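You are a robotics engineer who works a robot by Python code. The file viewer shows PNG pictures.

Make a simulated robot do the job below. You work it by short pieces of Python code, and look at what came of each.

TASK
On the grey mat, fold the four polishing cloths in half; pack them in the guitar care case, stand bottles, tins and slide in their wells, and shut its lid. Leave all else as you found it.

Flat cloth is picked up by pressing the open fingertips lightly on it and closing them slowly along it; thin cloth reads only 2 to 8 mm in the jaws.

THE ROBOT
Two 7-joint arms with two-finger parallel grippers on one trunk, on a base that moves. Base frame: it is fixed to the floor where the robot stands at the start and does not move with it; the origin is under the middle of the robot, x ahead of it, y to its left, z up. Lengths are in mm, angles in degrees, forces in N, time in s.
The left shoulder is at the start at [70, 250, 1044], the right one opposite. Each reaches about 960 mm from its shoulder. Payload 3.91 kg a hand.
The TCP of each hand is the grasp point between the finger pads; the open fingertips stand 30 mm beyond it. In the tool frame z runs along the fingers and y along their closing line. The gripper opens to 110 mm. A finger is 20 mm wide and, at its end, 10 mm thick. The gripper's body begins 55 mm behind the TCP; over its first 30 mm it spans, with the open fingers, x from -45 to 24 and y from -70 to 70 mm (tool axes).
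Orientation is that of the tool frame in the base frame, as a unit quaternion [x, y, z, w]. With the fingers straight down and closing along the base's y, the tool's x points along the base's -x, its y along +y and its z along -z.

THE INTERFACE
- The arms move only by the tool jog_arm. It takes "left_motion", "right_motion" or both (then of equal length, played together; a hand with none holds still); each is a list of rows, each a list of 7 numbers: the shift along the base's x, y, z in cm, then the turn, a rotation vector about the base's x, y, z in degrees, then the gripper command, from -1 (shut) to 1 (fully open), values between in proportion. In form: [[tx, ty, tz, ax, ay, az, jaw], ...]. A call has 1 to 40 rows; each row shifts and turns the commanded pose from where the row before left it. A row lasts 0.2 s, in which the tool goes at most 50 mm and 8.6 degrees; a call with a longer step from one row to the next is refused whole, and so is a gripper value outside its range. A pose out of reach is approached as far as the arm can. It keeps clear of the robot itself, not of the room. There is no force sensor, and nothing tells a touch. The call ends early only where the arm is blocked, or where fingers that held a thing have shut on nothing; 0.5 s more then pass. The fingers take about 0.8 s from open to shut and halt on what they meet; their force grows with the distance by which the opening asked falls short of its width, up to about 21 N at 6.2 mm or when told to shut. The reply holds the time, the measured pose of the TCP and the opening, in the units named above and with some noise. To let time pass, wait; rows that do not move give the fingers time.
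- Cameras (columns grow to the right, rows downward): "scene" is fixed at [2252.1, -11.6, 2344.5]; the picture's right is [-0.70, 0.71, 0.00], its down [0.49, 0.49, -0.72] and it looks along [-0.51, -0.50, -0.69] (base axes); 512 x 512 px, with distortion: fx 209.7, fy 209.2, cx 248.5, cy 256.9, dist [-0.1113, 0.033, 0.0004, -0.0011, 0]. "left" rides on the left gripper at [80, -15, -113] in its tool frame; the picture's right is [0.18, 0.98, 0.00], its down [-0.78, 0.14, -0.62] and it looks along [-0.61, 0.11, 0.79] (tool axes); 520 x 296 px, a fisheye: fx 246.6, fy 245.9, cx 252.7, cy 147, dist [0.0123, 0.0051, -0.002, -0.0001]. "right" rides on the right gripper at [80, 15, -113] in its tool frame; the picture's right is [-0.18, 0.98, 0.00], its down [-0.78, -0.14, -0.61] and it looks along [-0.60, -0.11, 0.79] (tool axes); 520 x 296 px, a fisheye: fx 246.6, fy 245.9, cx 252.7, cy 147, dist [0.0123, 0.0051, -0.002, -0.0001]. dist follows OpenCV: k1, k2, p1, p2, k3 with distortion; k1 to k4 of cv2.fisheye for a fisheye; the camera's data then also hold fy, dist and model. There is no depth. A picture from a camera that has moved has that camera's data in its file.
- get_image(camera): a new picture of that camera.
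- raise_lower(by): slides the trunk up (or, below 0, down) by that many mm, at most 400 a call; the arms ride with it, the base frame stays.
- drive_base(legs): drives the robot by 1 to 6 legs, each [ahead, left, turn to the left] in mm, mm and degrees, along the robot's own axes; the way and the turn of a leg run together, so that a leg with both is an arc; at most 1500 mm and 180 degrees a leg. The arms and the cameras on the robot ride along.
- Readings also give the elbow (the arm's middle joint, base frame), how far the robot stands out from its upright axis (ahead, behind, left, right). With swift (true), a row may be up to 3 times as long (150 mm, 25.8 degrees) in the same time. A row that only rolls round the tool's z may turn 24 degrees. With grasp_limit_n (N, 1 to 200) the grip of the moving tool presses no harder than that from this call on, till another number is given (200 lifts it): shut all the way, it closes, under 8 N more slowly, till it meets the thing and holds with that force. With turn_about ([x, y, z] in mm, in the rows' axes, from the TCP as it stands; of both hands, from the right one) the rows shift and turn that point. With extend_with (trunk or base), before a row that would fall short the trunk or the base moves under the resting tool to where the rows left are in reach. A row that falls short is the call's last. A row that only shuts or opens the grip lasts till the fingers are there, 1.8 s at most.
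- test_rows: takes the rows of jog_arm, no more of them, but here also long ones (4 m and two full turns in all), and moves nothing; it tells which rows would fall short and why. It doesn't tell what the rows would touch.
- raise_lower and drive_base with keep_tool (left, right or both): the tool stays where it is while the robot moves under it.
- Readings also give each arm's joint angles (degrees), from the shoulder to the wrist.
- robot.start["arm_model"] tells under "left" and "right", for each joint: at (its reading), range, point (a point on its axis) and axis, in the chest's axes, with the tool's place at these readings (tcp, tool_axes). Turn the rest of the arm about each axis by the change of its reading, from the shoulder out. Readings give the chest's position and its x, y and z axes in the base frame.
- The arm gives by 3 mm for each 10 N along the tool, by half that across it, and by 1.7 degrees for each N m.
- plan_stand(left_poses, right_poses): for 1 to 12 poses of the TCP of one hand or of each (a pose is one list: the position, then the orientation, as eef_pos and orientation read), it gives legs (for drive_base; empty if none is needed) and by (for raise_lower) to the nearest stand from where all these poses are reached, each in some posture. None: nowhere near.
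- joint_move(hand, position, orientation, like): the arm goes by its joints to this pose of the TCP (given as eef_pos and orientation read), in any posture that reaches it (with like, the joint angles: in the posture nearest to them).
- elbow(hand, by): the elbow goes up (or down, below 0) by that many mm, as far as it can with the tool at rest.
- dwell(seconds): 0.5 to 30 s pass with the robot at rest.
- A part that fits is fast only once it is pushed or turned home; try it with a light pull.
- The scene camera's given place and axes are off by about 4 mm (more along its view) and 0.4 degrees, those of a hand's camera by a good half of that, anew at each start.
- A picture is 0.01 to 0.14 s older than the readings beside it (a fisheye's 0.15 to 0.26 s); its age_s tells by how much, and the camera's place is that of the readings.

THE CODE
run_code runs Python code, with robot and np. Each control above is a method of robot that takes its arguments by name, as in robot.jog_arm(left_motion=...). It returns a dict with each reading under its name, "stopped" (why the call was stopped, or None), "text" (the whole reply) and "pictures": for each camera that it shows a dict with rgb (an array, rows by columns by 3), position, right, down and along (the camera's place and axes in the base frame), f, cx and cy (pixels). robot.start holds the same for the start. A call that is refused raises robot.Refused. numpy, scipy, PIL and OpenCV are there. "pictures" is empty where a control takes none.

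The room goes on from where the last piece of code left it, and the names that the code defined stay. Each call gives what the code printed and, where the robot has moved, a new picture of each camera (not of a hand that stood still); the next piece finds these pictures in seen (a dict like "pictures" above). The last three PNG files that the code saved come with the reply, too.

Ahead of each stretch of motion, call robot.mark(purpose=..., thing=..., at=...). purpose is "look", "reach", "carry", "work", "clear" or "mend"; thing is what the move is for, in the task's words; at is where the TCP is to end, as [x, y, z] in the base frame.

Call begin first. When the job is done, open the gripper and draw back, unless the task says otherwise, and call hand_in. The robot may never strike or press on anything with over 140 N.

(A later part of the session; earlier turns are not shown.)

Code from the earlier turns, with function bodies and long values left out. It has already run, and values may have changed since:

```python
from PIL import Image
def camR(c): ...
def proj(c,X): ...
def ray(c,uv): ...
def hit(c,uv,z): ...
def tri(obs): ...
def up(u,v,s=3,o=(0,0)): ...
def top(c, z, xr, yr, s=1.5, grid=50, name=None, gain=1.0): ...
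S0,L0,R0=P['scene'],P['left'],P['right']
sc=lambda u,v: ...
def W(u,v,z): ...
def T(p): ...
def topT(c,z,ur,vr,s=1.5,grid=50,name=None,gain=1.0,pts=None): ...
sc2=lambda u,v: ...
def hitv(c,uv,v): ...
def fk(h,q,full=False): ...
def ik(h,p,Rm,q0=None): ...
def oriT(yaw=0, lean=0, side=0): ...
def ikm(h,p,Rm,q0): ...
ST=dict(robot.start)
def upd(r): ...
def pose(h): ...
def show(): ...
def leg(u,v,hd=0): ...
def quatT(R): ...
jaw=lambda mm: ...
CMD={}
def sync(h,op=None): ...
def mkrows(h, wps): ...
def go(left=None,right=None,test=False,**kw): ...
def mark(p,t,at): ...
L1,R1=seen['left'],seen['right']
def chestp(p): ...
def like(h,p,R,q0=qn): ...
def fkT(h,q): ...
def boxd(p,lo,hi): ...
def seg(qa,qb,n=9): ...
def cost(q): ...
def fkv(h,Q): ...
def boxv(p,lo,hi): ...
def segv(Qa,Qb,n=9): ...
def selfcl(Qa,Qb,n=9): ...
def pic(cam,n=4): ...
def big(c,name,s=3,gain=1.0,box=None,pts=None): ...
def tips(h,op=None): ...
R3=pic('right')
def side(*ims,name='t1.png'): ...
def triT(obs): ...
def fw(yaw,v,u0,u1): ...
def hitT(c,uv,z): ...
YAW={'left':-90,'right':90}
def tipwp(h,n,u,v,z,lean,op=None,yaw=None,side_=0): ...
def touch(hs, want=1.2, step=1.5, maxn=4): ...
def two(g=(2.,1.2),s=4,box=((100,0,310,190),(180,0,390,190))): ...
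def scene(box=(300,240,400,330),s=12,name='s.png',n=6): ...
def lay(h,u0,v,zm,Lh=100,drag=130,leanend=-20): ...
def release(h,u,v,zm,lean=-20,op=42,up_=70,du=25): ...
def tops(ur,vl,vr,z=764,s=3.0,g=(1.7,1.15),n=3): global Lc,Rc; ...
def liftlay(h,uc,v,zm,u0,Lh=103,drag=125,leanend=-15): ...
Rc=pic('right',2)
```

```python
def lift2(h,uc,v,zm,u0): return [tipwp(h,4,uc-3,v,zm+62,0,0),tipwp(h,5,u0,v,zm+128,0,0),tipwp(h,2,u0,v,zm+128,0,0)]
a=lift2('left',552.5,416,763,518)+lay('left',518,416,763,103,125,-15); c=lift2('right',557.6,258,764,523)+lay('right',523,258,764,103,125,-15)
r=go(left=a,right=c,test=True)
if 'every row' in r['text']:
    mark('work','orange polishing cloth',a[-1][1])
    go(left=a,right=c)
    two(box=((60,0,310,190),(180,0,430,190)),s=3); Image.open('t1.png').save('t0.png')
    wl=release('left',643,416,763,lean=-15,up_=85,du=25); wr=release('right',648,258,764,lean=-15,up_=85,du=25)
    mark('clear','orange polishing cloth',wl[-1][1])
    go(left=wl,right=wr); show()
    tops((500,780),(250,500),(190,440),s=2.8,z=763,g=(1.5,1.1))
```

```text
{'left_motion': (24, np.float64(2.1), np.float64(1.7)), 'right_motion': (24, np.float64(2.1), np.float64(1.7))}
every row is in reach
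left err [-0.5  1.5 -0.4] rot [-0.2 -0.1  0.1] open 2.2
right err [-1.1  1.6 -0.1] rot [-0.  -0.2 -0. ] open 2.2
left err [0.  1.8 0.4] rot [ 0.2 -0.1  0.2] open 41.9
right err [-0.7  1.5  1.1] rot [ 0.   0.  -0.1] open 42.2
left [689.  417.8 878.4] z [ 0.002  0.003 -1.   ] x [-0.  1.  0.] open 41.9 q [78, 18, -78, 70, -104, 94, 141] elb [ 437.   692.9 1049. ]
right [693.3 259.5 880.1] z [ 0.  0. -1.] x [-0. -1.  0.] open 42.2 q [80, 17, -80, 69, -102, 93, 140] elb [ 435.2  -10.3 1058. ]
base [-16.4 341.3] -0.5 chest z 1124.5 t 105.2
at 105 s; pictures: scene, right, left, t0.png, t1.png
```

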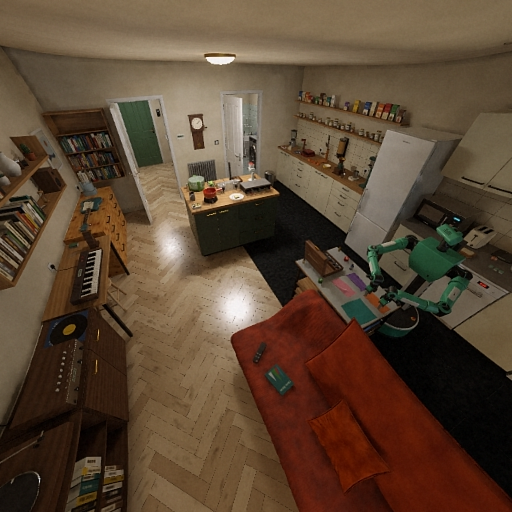

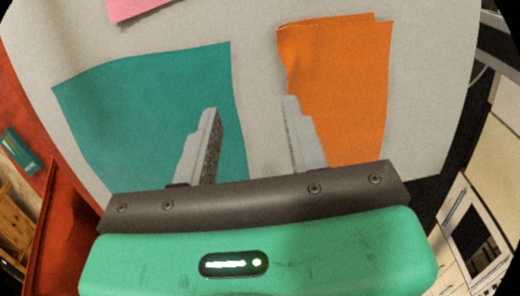

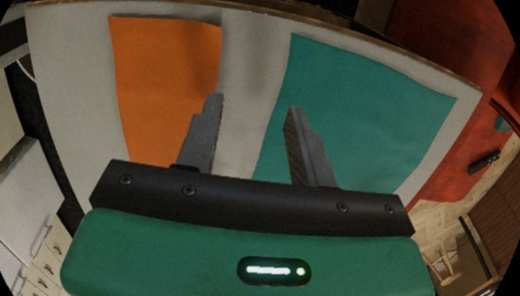

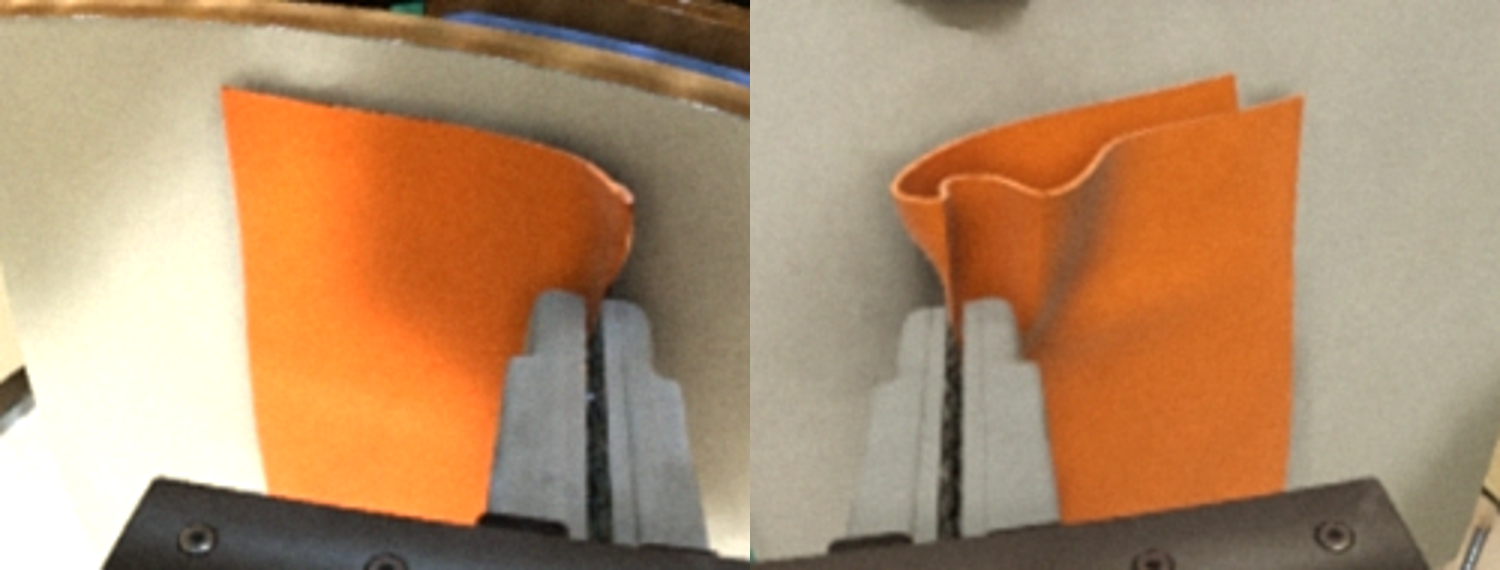

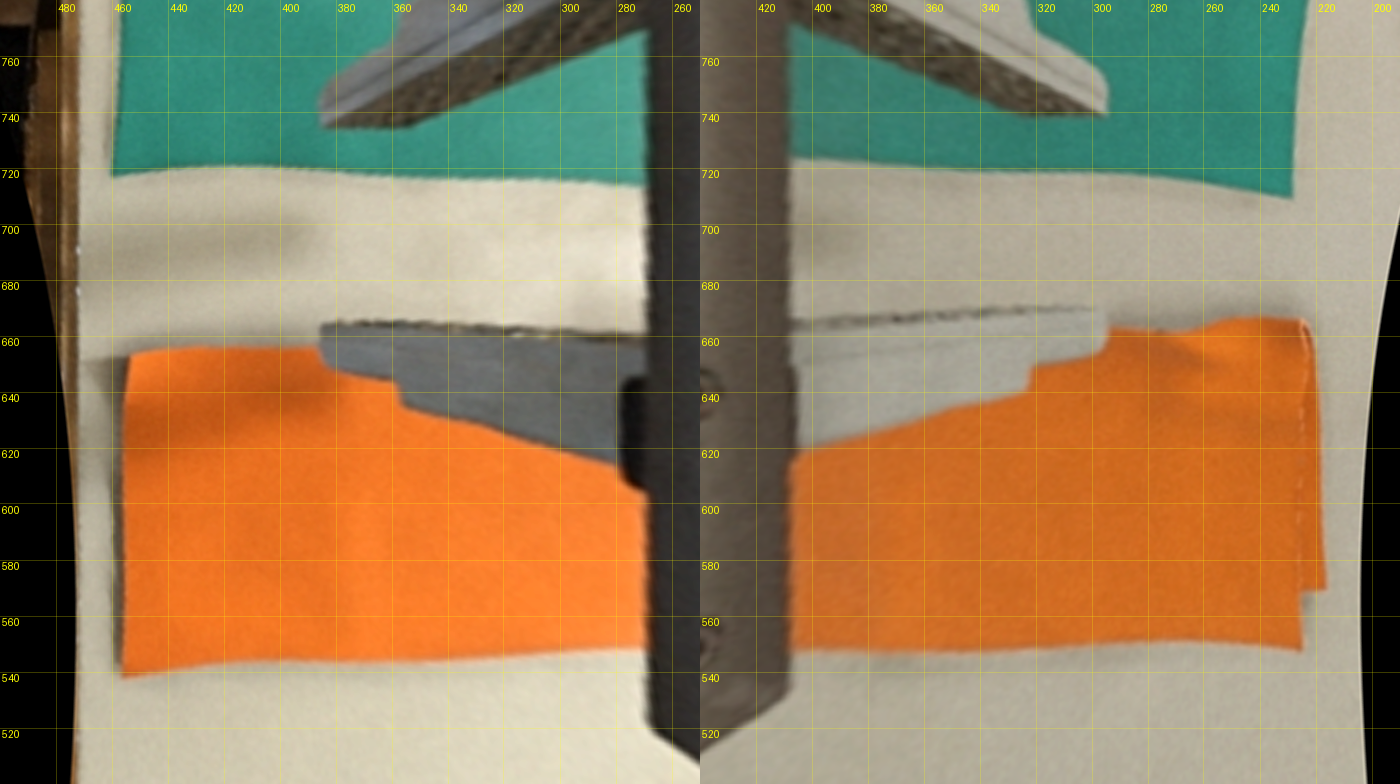

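```python
mark('mend','orange polishing cloth',(674,245,795))
go(right=[(4,(658,245,806),None,42),(2,(658,245,794.3),None,42)])
touch(['right'],want=1.0,step=1.0)
p=CMD['right'][0]
go(right=[(4,p+[17,0,0],None,42)])
mark('reach','teal polishing cloth',(825,258,865))
go(left=[(2,None,None,42),(4,(720,416,868),None,42)],right=[(2,p+[19,0,26],None,42),(4,(720,258,868),oriT(90,0.4),42)])
Rc=pic('right',2); topT(Rc,764,(500,720),(190,380),s=3,gain=1.1,grid=20,name='t0.png')
r=upd(robot.drive_base(legs=[leg(90,341,-0.5)])); sync('left'); sync('right'); show()
tops((680,980),(250,500),(190,440),s=2.8,z=762,g=(1.6,1.15))
```

```text
right err [-0.5  1.2  1.8] rot [0.1 0.1 0. ] open 42.2
right err [-0.6  1.2  1. ] rot [0.1 0.1 0. ] open 42.2
right err [-0.9  1.5  1.1] rot [-0.3  0.1  0. ] open 42.2
left err [-0.6  1.4 -0.2] rot [0.2 0.1 0.1] open 41.9
right err [-0.2  1.1  0.6] rot [-0.1 -0.1  0. ] open 42.2
left [824.3 417.6 868.2] z [ 0.001  0.002 -1.   ] x [-0.  1.  0.] open 41.9 q [78, 14, -78, 61, -104, 92, 136] elb [ 548.   669.6 1051.1]
right [824.4 259.3 868.6] z [ 0.01  0.   -1.  ] x [ 0. -1. -0.] open 42.2 q [80, 14, -80, 61, -103, 91, 136] elb [ 544.7    8.7 1057. ]
base [ 91.3 341.2] -0.3 chest z 1124.3 t 111.6
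at 112 s; pictures: scene, right, left, t0.png, t1.png
```

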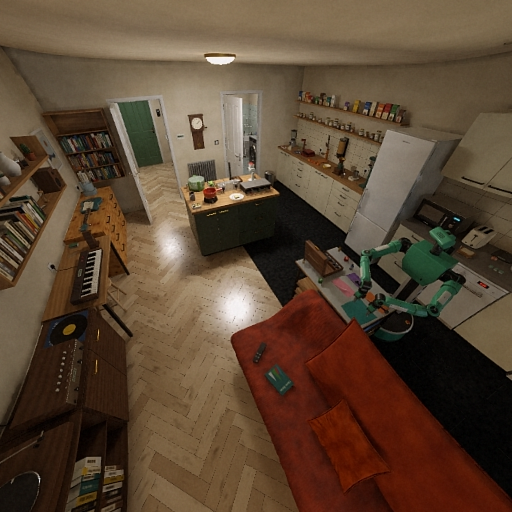

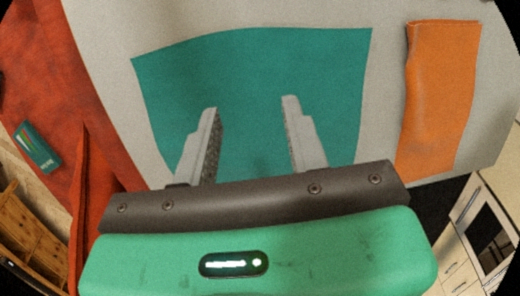

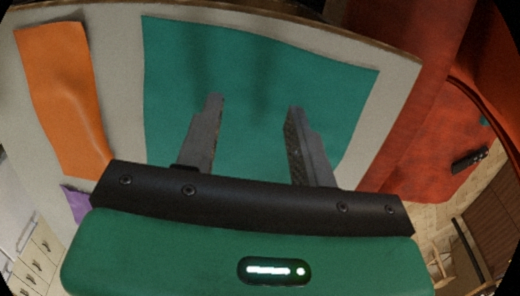

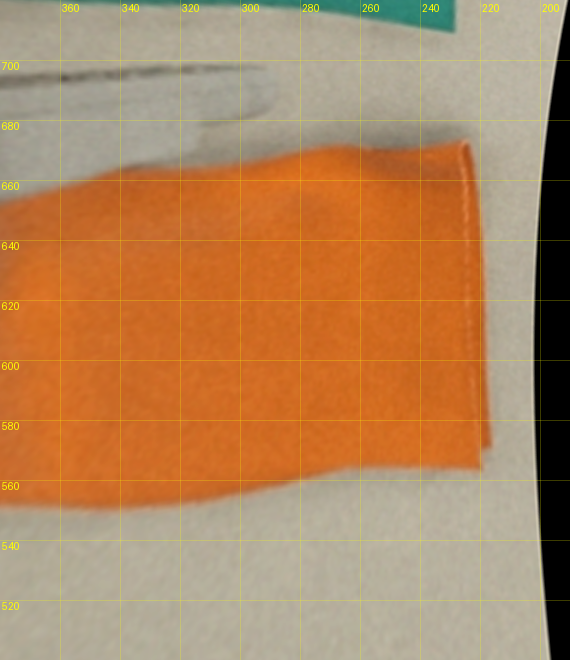

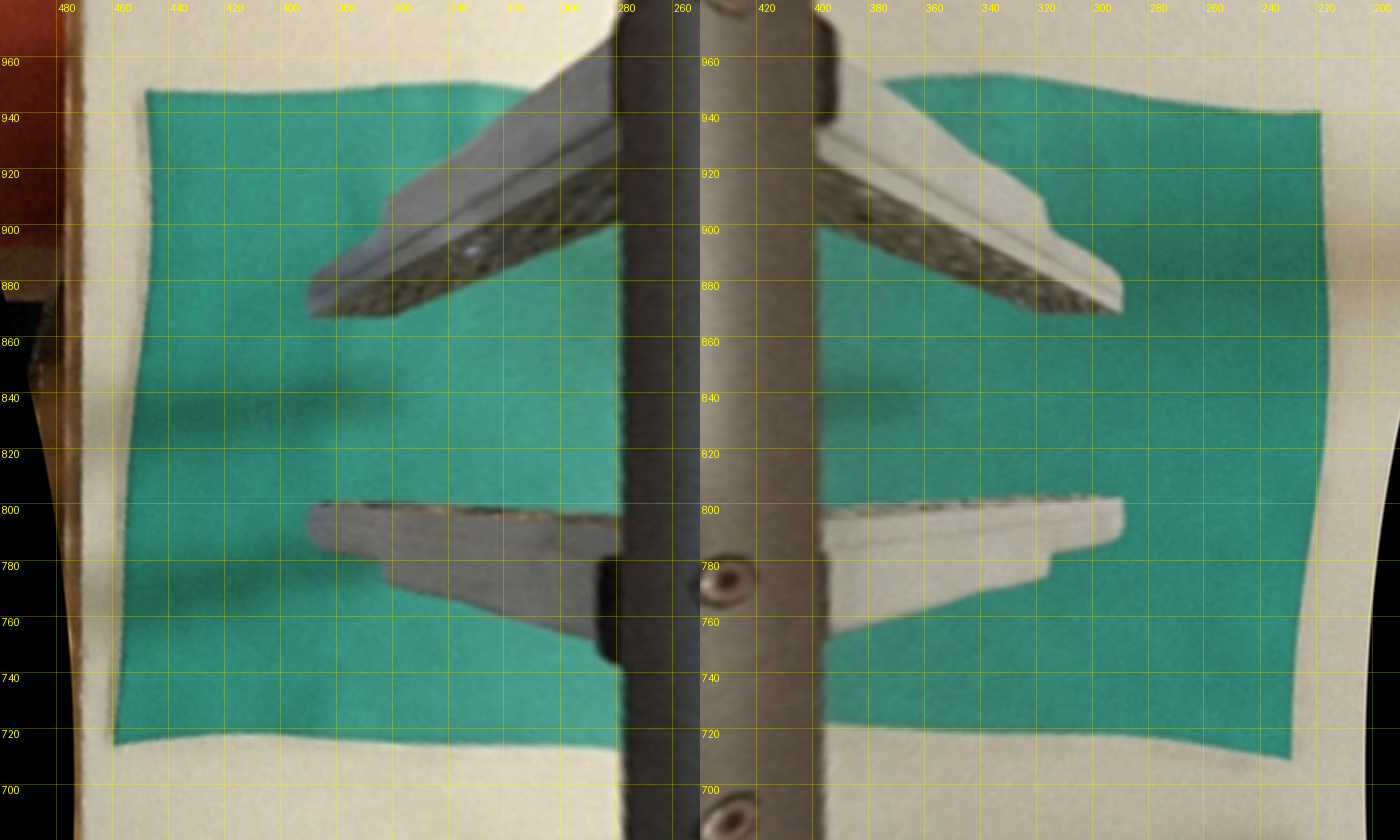

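```python
mark('reach','teal polishing cloth',(829,414,792))
go(left=[(4,(829.5,414,802),oriT(-90),42),(2,(829.5,414,792.3),None,42)],right=[(4,(820.5,258,803),oriT(90,0.4),42),(2,(820.5,258,793.3),None,42)])
touch(['left','right'],want=2.3); print(CMD['left'][0],CMD['right'][0])
mark('work','teal polishing cloth',CMD['left'][0])
go(left=[(9,None,None,0),(1,None,None,0)],right=[(9,None,None,0),(1,None,None,0)])
tops((695,965),(310,500),(180,370),s=3.2,z=763,g=(1.6,1.15))
```

```text
left err [-0.1  0.1  2.5] rot [ 0.1 -0.2  0.2] open 41.9
right err [ 0.1 -0.1  2.3] rot [-0.  -0.3  0. ] open 42.2
[829.5 414.  792.3] [820.5 258.  793.3]
left err [-0.7 -0.4  2.9] rot [-0.1  0.3 -0.3] open 2.2
right err [0.6 1.7 2.9] rot [ 0.2 -0.1  0.2] open 2.2
at 117 s; pictures: scene, right, left, t1.png
```

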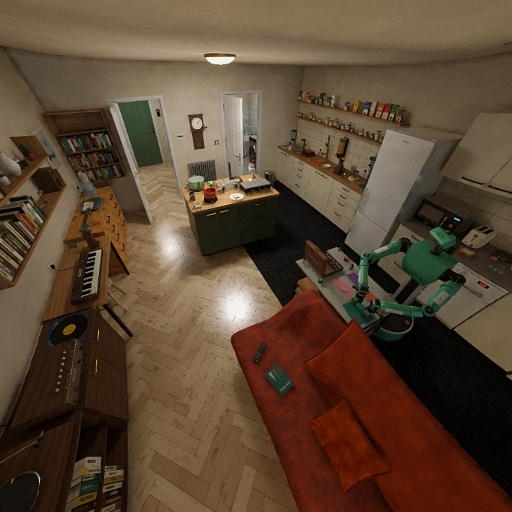

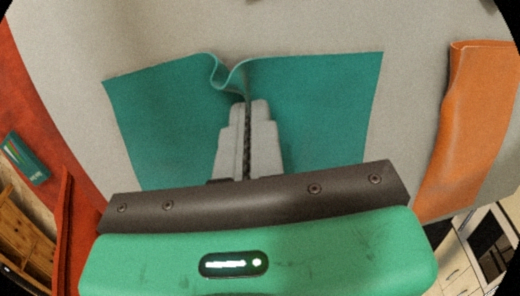

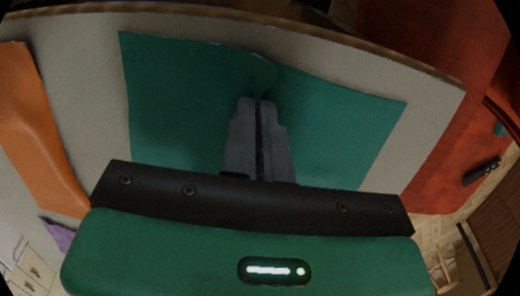

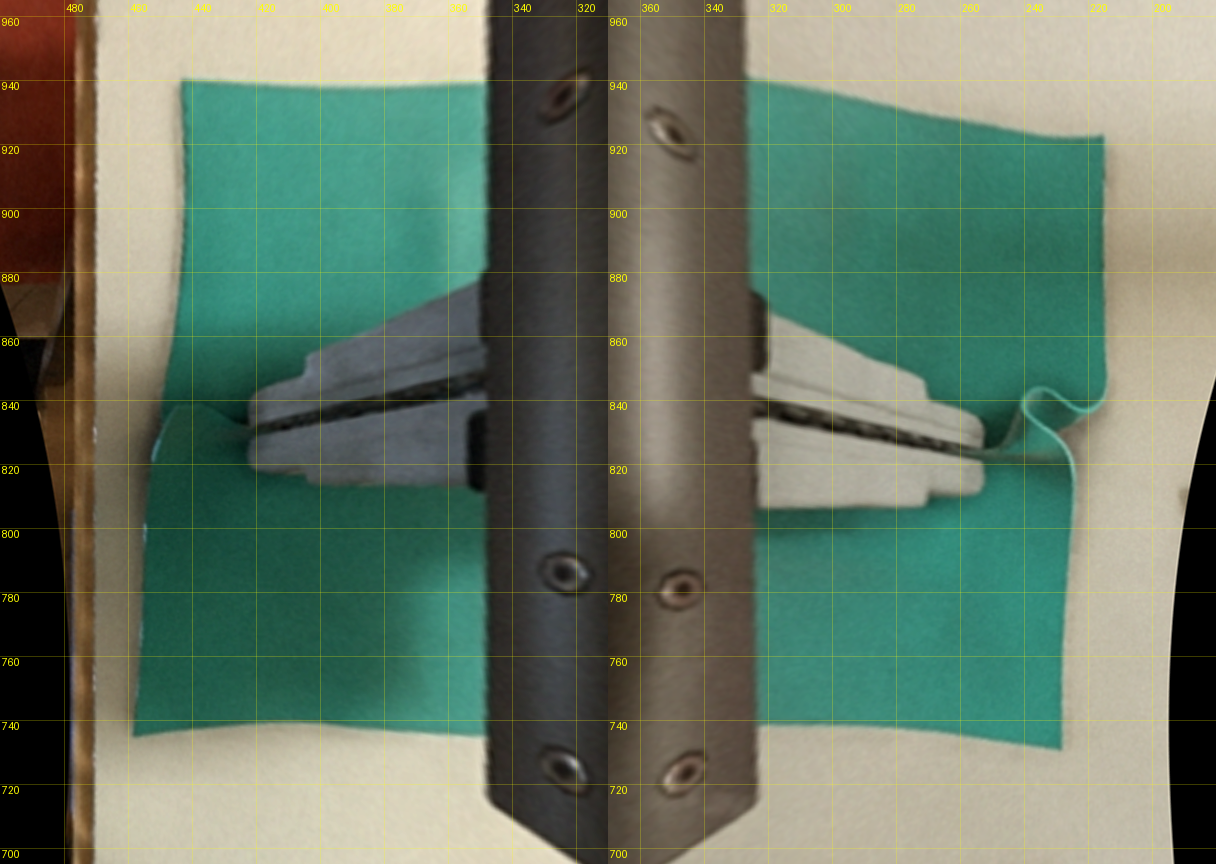

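```python
def lift3(h,uc,v,zm,u0,H=132): return [tipwp(h,4,uc-4,v,zm+68,0,0),tipwp(h,4,uc-25,v,zm+H-2,0,0),tipwp(h,7,u0,v,zm+H,0,0),tipwp(h,2,u0,v,zm+H,0,0)]
a=lift3('left',829.5,415,764,703)+lay('left',703,415,764,108,125,-13); c=lift3('right',820.5,257,765,700)+lay('right',700,257,765,108,125,-13)
r=go(left=a,right=c,test=True)
if 'every row' in r['text']:
    mark('work','teal polishing cloth',a[-1][1])
    go(left=a,right=c)
    two(box=((60,0,310,190),(180,0,430,190)),s=3); Image.open('t1.png').save('t0.png')
    wl=release('left',828,415,764,lean=-13,up_=60,du=5); wr=release('right',825,257,765,lean=-13,up_=60,du=5)
    r=go(left=wl,right=wr,test=True)
    mark('clear','teal polishing cloth',wl[-1][1])
    go(left=wl,right=wr); show()
    tops((660,900),(250,500),(190,440),s=2.8,z=764,g=(1.7,1.2))
```

```text
{'left_motion': (30, np.float64(2.3), np.float64(1.5)), 'right_motion': (30, np.float64(2.3), np.float64(1.5))}
every row is in reach
left err [ 0.1 -0.3 -0. ] rot [ 0.  -0.2  0.2] open 2.2
right err [0.4 1.  0.1] rot [-0.  -0.2 -0.2] open 2.2
{'left_motion': (9, np.float64(1.2), np.float64(2.6)), 'right_motion': (9, np.float64(1.2), np.float64(2.6))}
every row is in reach
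left err [-0.1  0.1  0.1] rot [-0.2  0.3  0.1] open 41.9
right err [ 0.5  0.  -0.5] rot [ 0.1  0.1 -0.1] open 42.2
left [853.9 415.1 854.1] z [-0.005 -0.004 -1.   ] x [-0.  1. -0.] open 41.9 q [79, 10, -80, 51, -103, 90, 130] elb [ 553.8  638.3 1054.9]
right [851.5 257.  854.5] z [-0.002  0.001 -1.   ] x [-0. -1. -0.] open 42.2 q [80, 10, -82, 51, -102, 89, 130] elb [ 549.4   35.  1059.1]
base [ 91.3 341.2] -0.3 chest z 1124.1 t 126.0
at 126 s; pictures: scene, right, left, t0.png, t1.png
```

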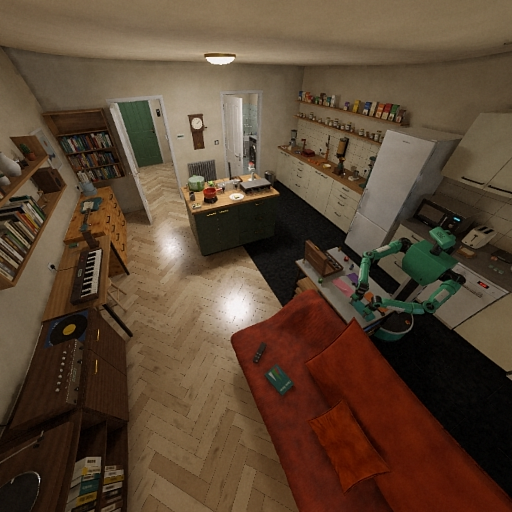

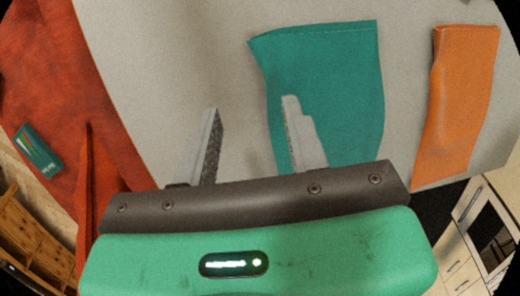

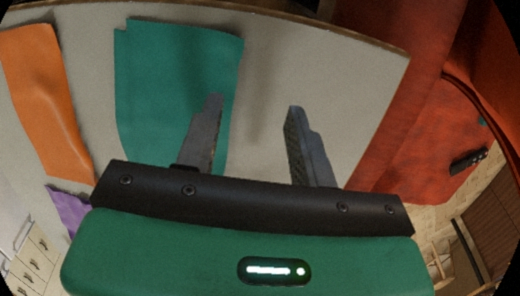

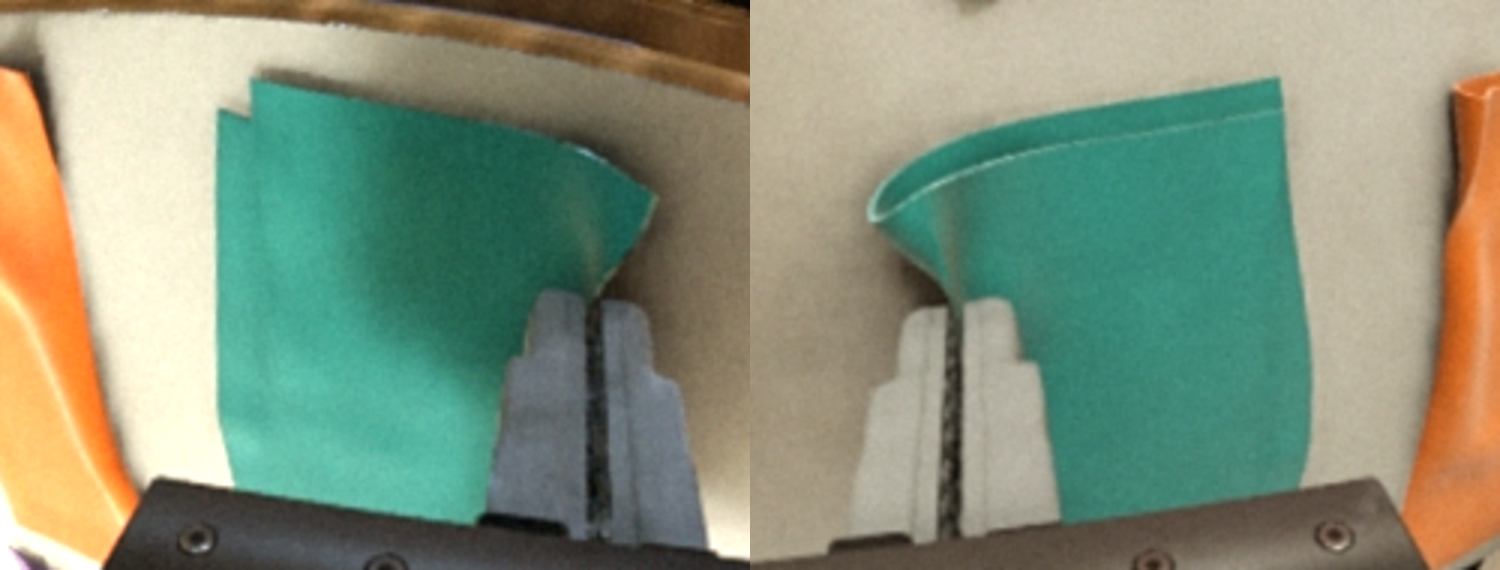

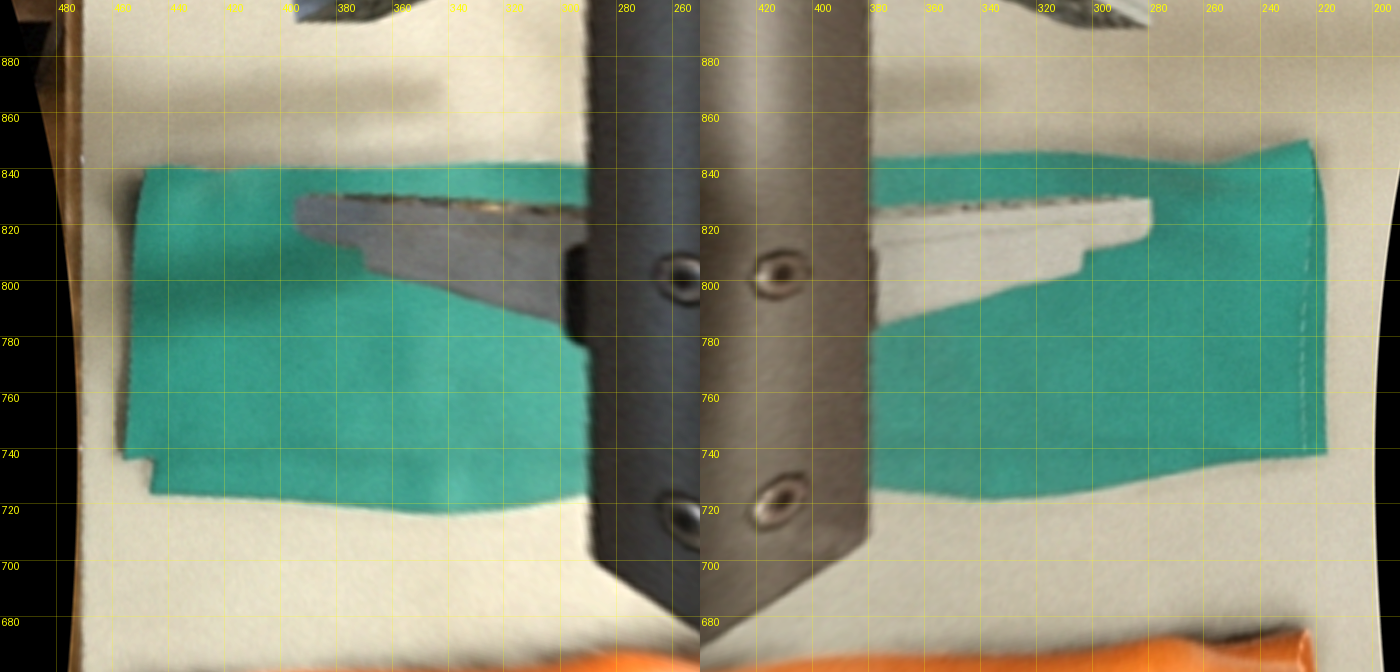

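```python
Lt,Rt=Lc,Rc
ur=(590,960); vr=(-420,-80)
side(topT(L0,803,ur,vr,s=2.3,gain=1.8,grid=20),topT(L1,803,ur,vr,s=2.3,gain=1.8,grid=20),name='t0.png')
side(topT(L0,767,ur,vr,s=2.3,gain=1.8,grid=20),topT(R3,803,ur,vr,s=2.3,gain=1.2,grid=20),name='t1.png')
big(L0,'l.png',s=7,gain=2.2,box=(0,0,130,200));
```

```text
at 126 s; pictures: t0.png, t1.png, l.png
```

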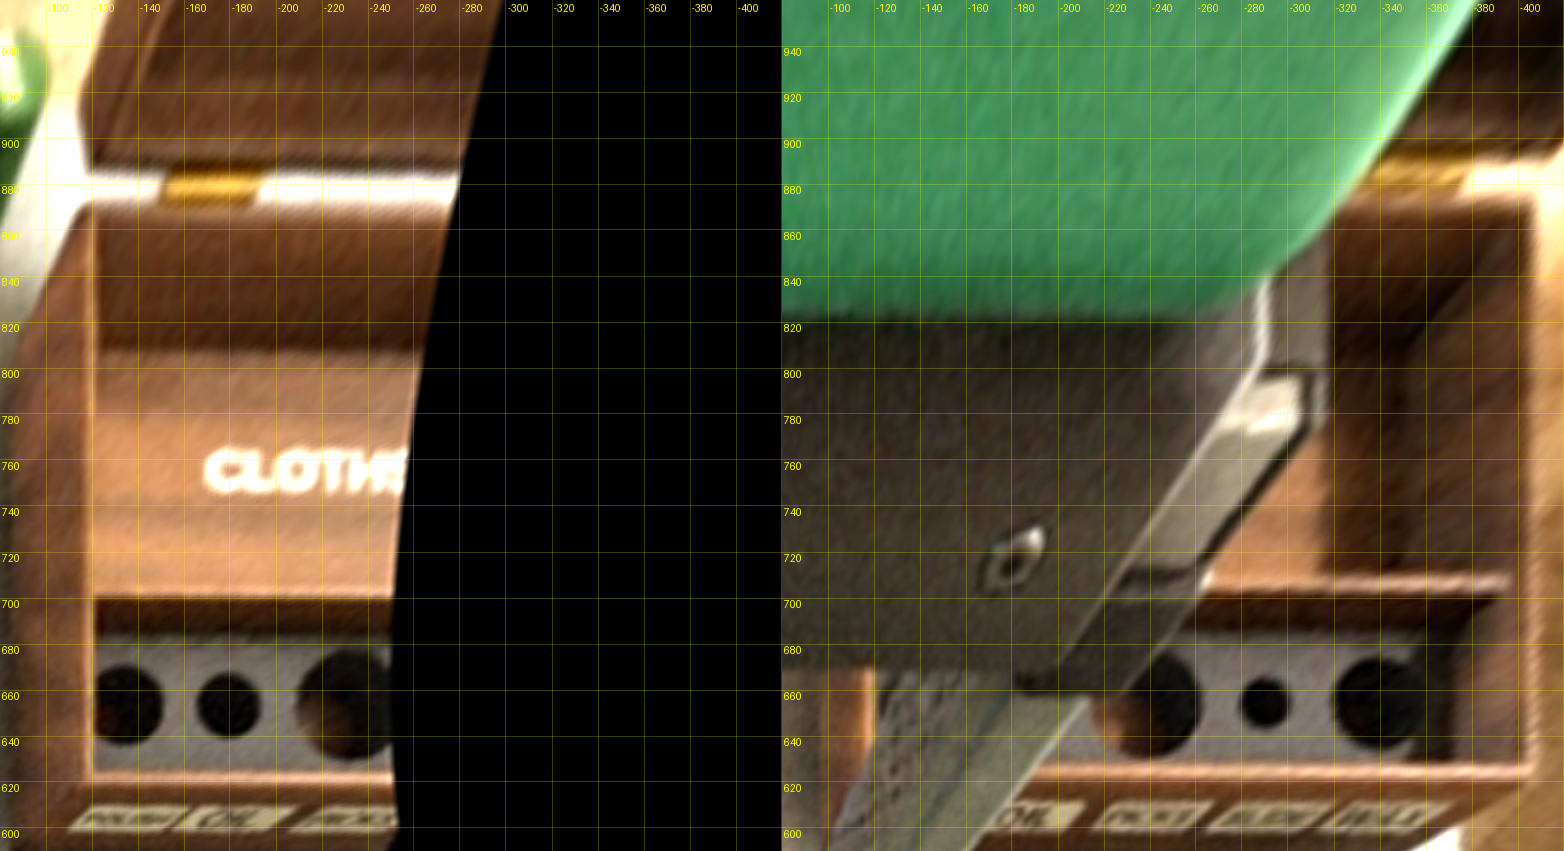

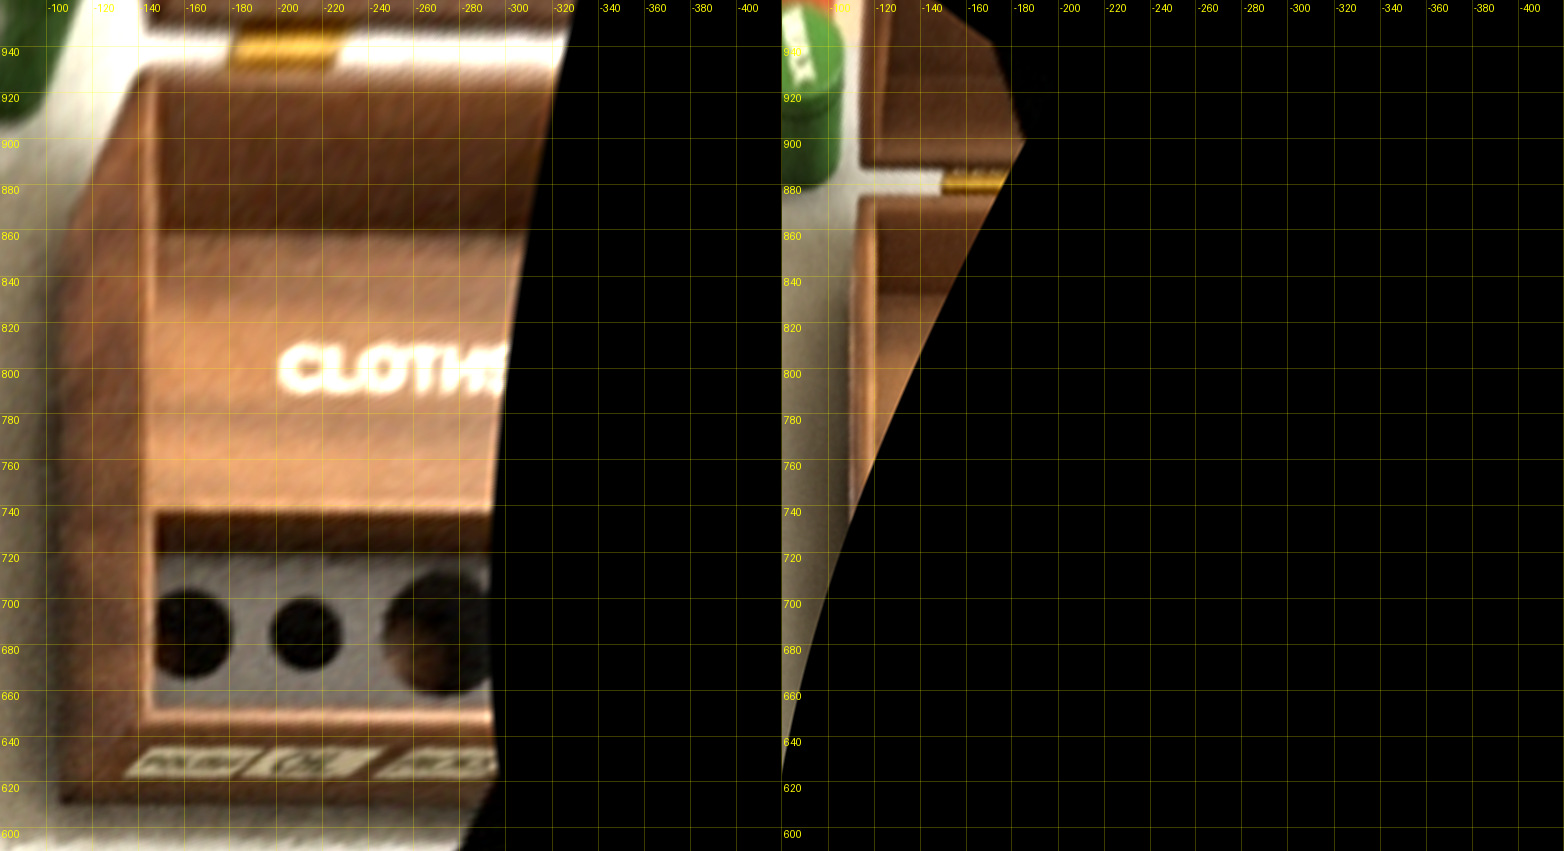

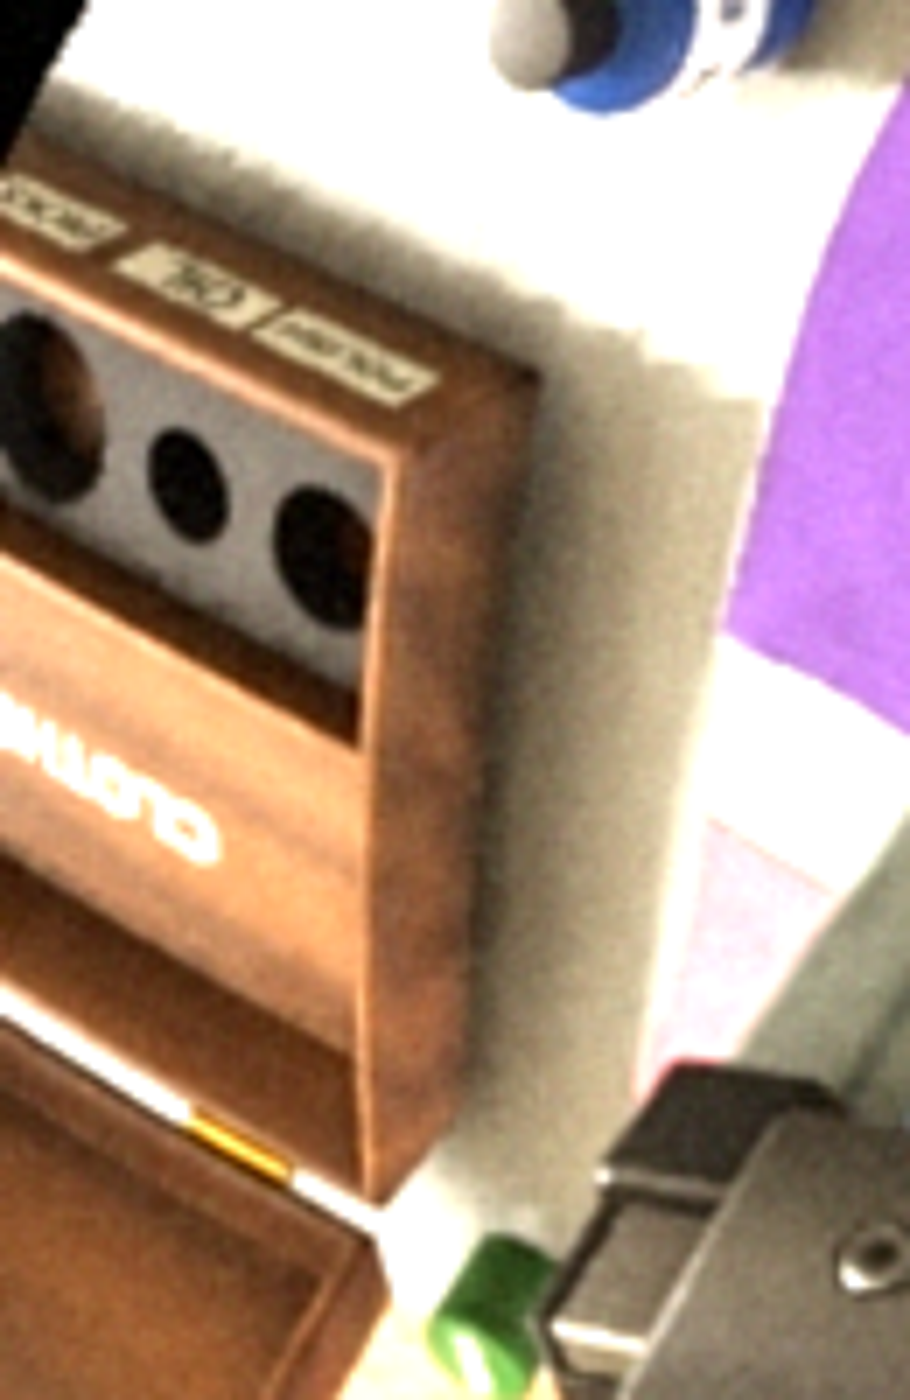

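```python
def crease_pinch(name,L,R,op=37,n0=4,zs=(793.6,794.0)):
    # L,R = (crease u, v, d) ; d = travel of the inner finger toward the crease
    w={}; c={}
    for h,(cu,v,d),z in (('left',L,zs[0]),('right',R,zs[1])):
        u=cu+4-op/2-1.3+0.6
        w[h]=[(n0,(u,v,z+14),oriT(YAW[h],-1.2),op),(2,(u,v,z),None,op)]; c[h]=d-(op-3)/2
    mark('reach',name,w['left'][-1][1]); go(**w)
    touch(['left','right'],want=1.8)
    go(**{h:[(9,CMD[h][0]+[c[h],0,0],None,0),(1,None,None,0)] for h in w})
    print(CMD['left'][0],CMD['right'][0])
crease_pinch('teal polishing cloth',(840,412,-5),(842.5,260,0))
two(g=(2.,1.3),box=((100,0,310,190),(190,0,400,190)))
```

```text
left err [-0.6  0.3  1.7] rot [0.3 0.  0.1] open 35.8
right err [-0.1  0.1  1.5] rot [ 0.1 -0.2 -0.1] open 36.2
left err [-0.1  0.5  1.6] rot [ 0.  -0.1 -0.1] open 5.8
right err [1.6 0.3 2.1] rot [ 0.3 -0.4  0.1] open 7.4
[802.8 412.  793.6] [810.3 260.  794. ]
at 130 s; pictures: scene, right, left, t1.png
```

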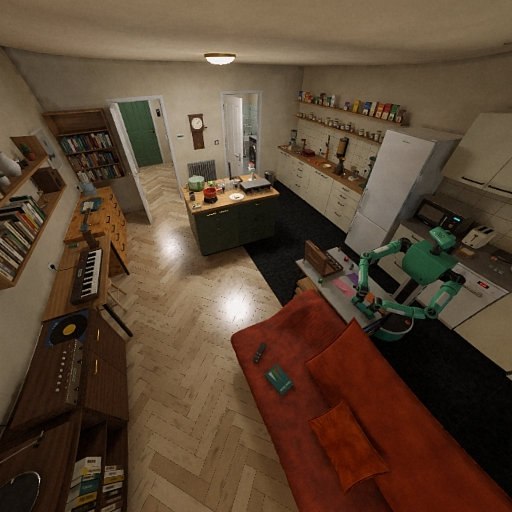

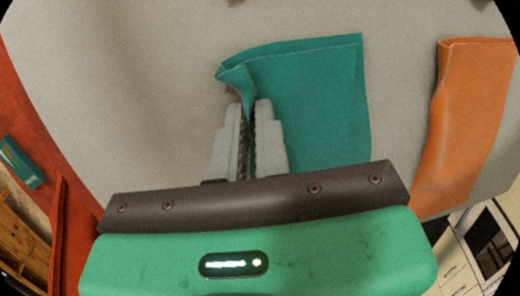

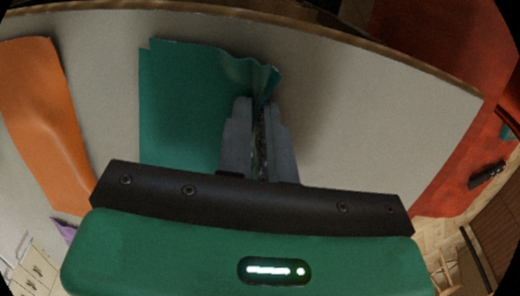

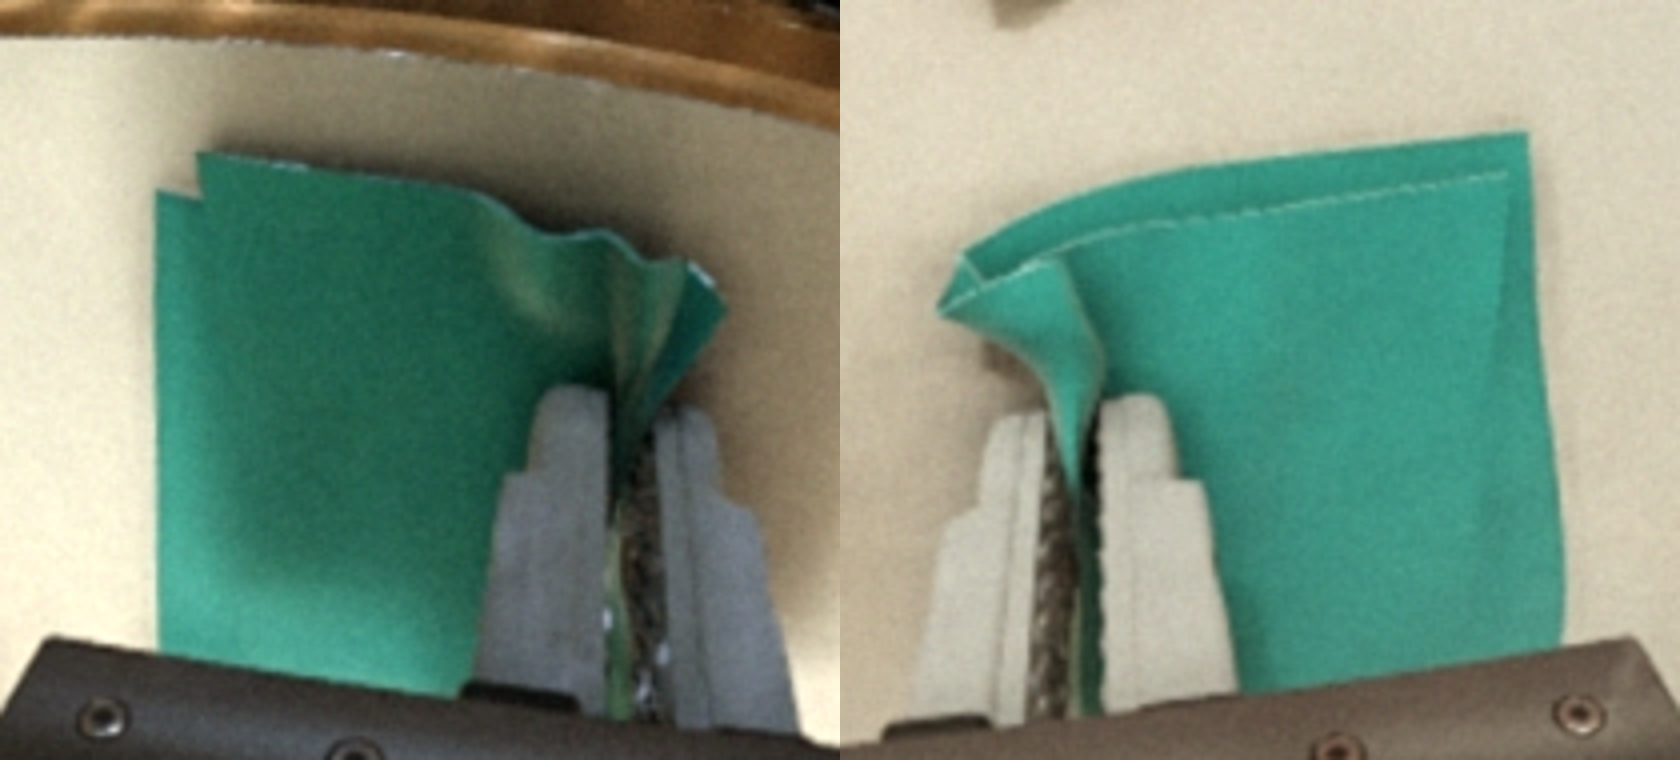

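```python
mark('carry','teal polishing cloth',(730,-180,945))
go(left=[tipwp('left',4,770,412.5,820,0,0),tipwp('left',6,728,413,915,0,0)],right=[tipwp('right',4,776,259.5,821,0,0),tipwp('right',6,733,259,916,0,0)])
if min(ST['left_opening'],ST['right_opening'])>1.5:
    r=upd(robot.drive_base(legs=[leg(91,-251,-0.3)])); sync('left'); sync('right'); show()
    Lc=pic('left',1); Rc=pic('right',1); big(Lc,'l.png',gain=1.7); big(Rc,'r.png',gain=1.2)
    side(topT(Lc,809,(590,920),(-330,-60),s=2.8,gain=1.8,grid=20),topT(Rc,809,(590,920),(-450,-180),s=2.8,gain=1.3,grid=20))
```

```text
left err [-0.6  0.2  0.7] rot [0.1 0.1 0. ] open 5.1
right err [ 0.5 -0.3  0.1] rot [0.1 0.3 0.1] open 2.9
left [ 723.5 -185.4  945.6] z [-0.002  0.001 -1.   ] x [0.01 1.   0.  ] open 5.1 q [82, 23, -76, 87, -98, 100, 152] elb [ 534.4  129.  1078.1]
right [ 728.  -340.3  946. ] z [-0.006  0.002 -1.   ] x [-0.01 -1.   -0.  ] open 2.9 q [83, 23, -78, 85, -97, 99, 150] elb [ 522.9 -648.7 1086. ]
base [  83.3 -252.5] -0.9 chest z 1124.5 t 136.3
at 136 s; pictures: scene, right, left, l.png, r.png, t1.png
```

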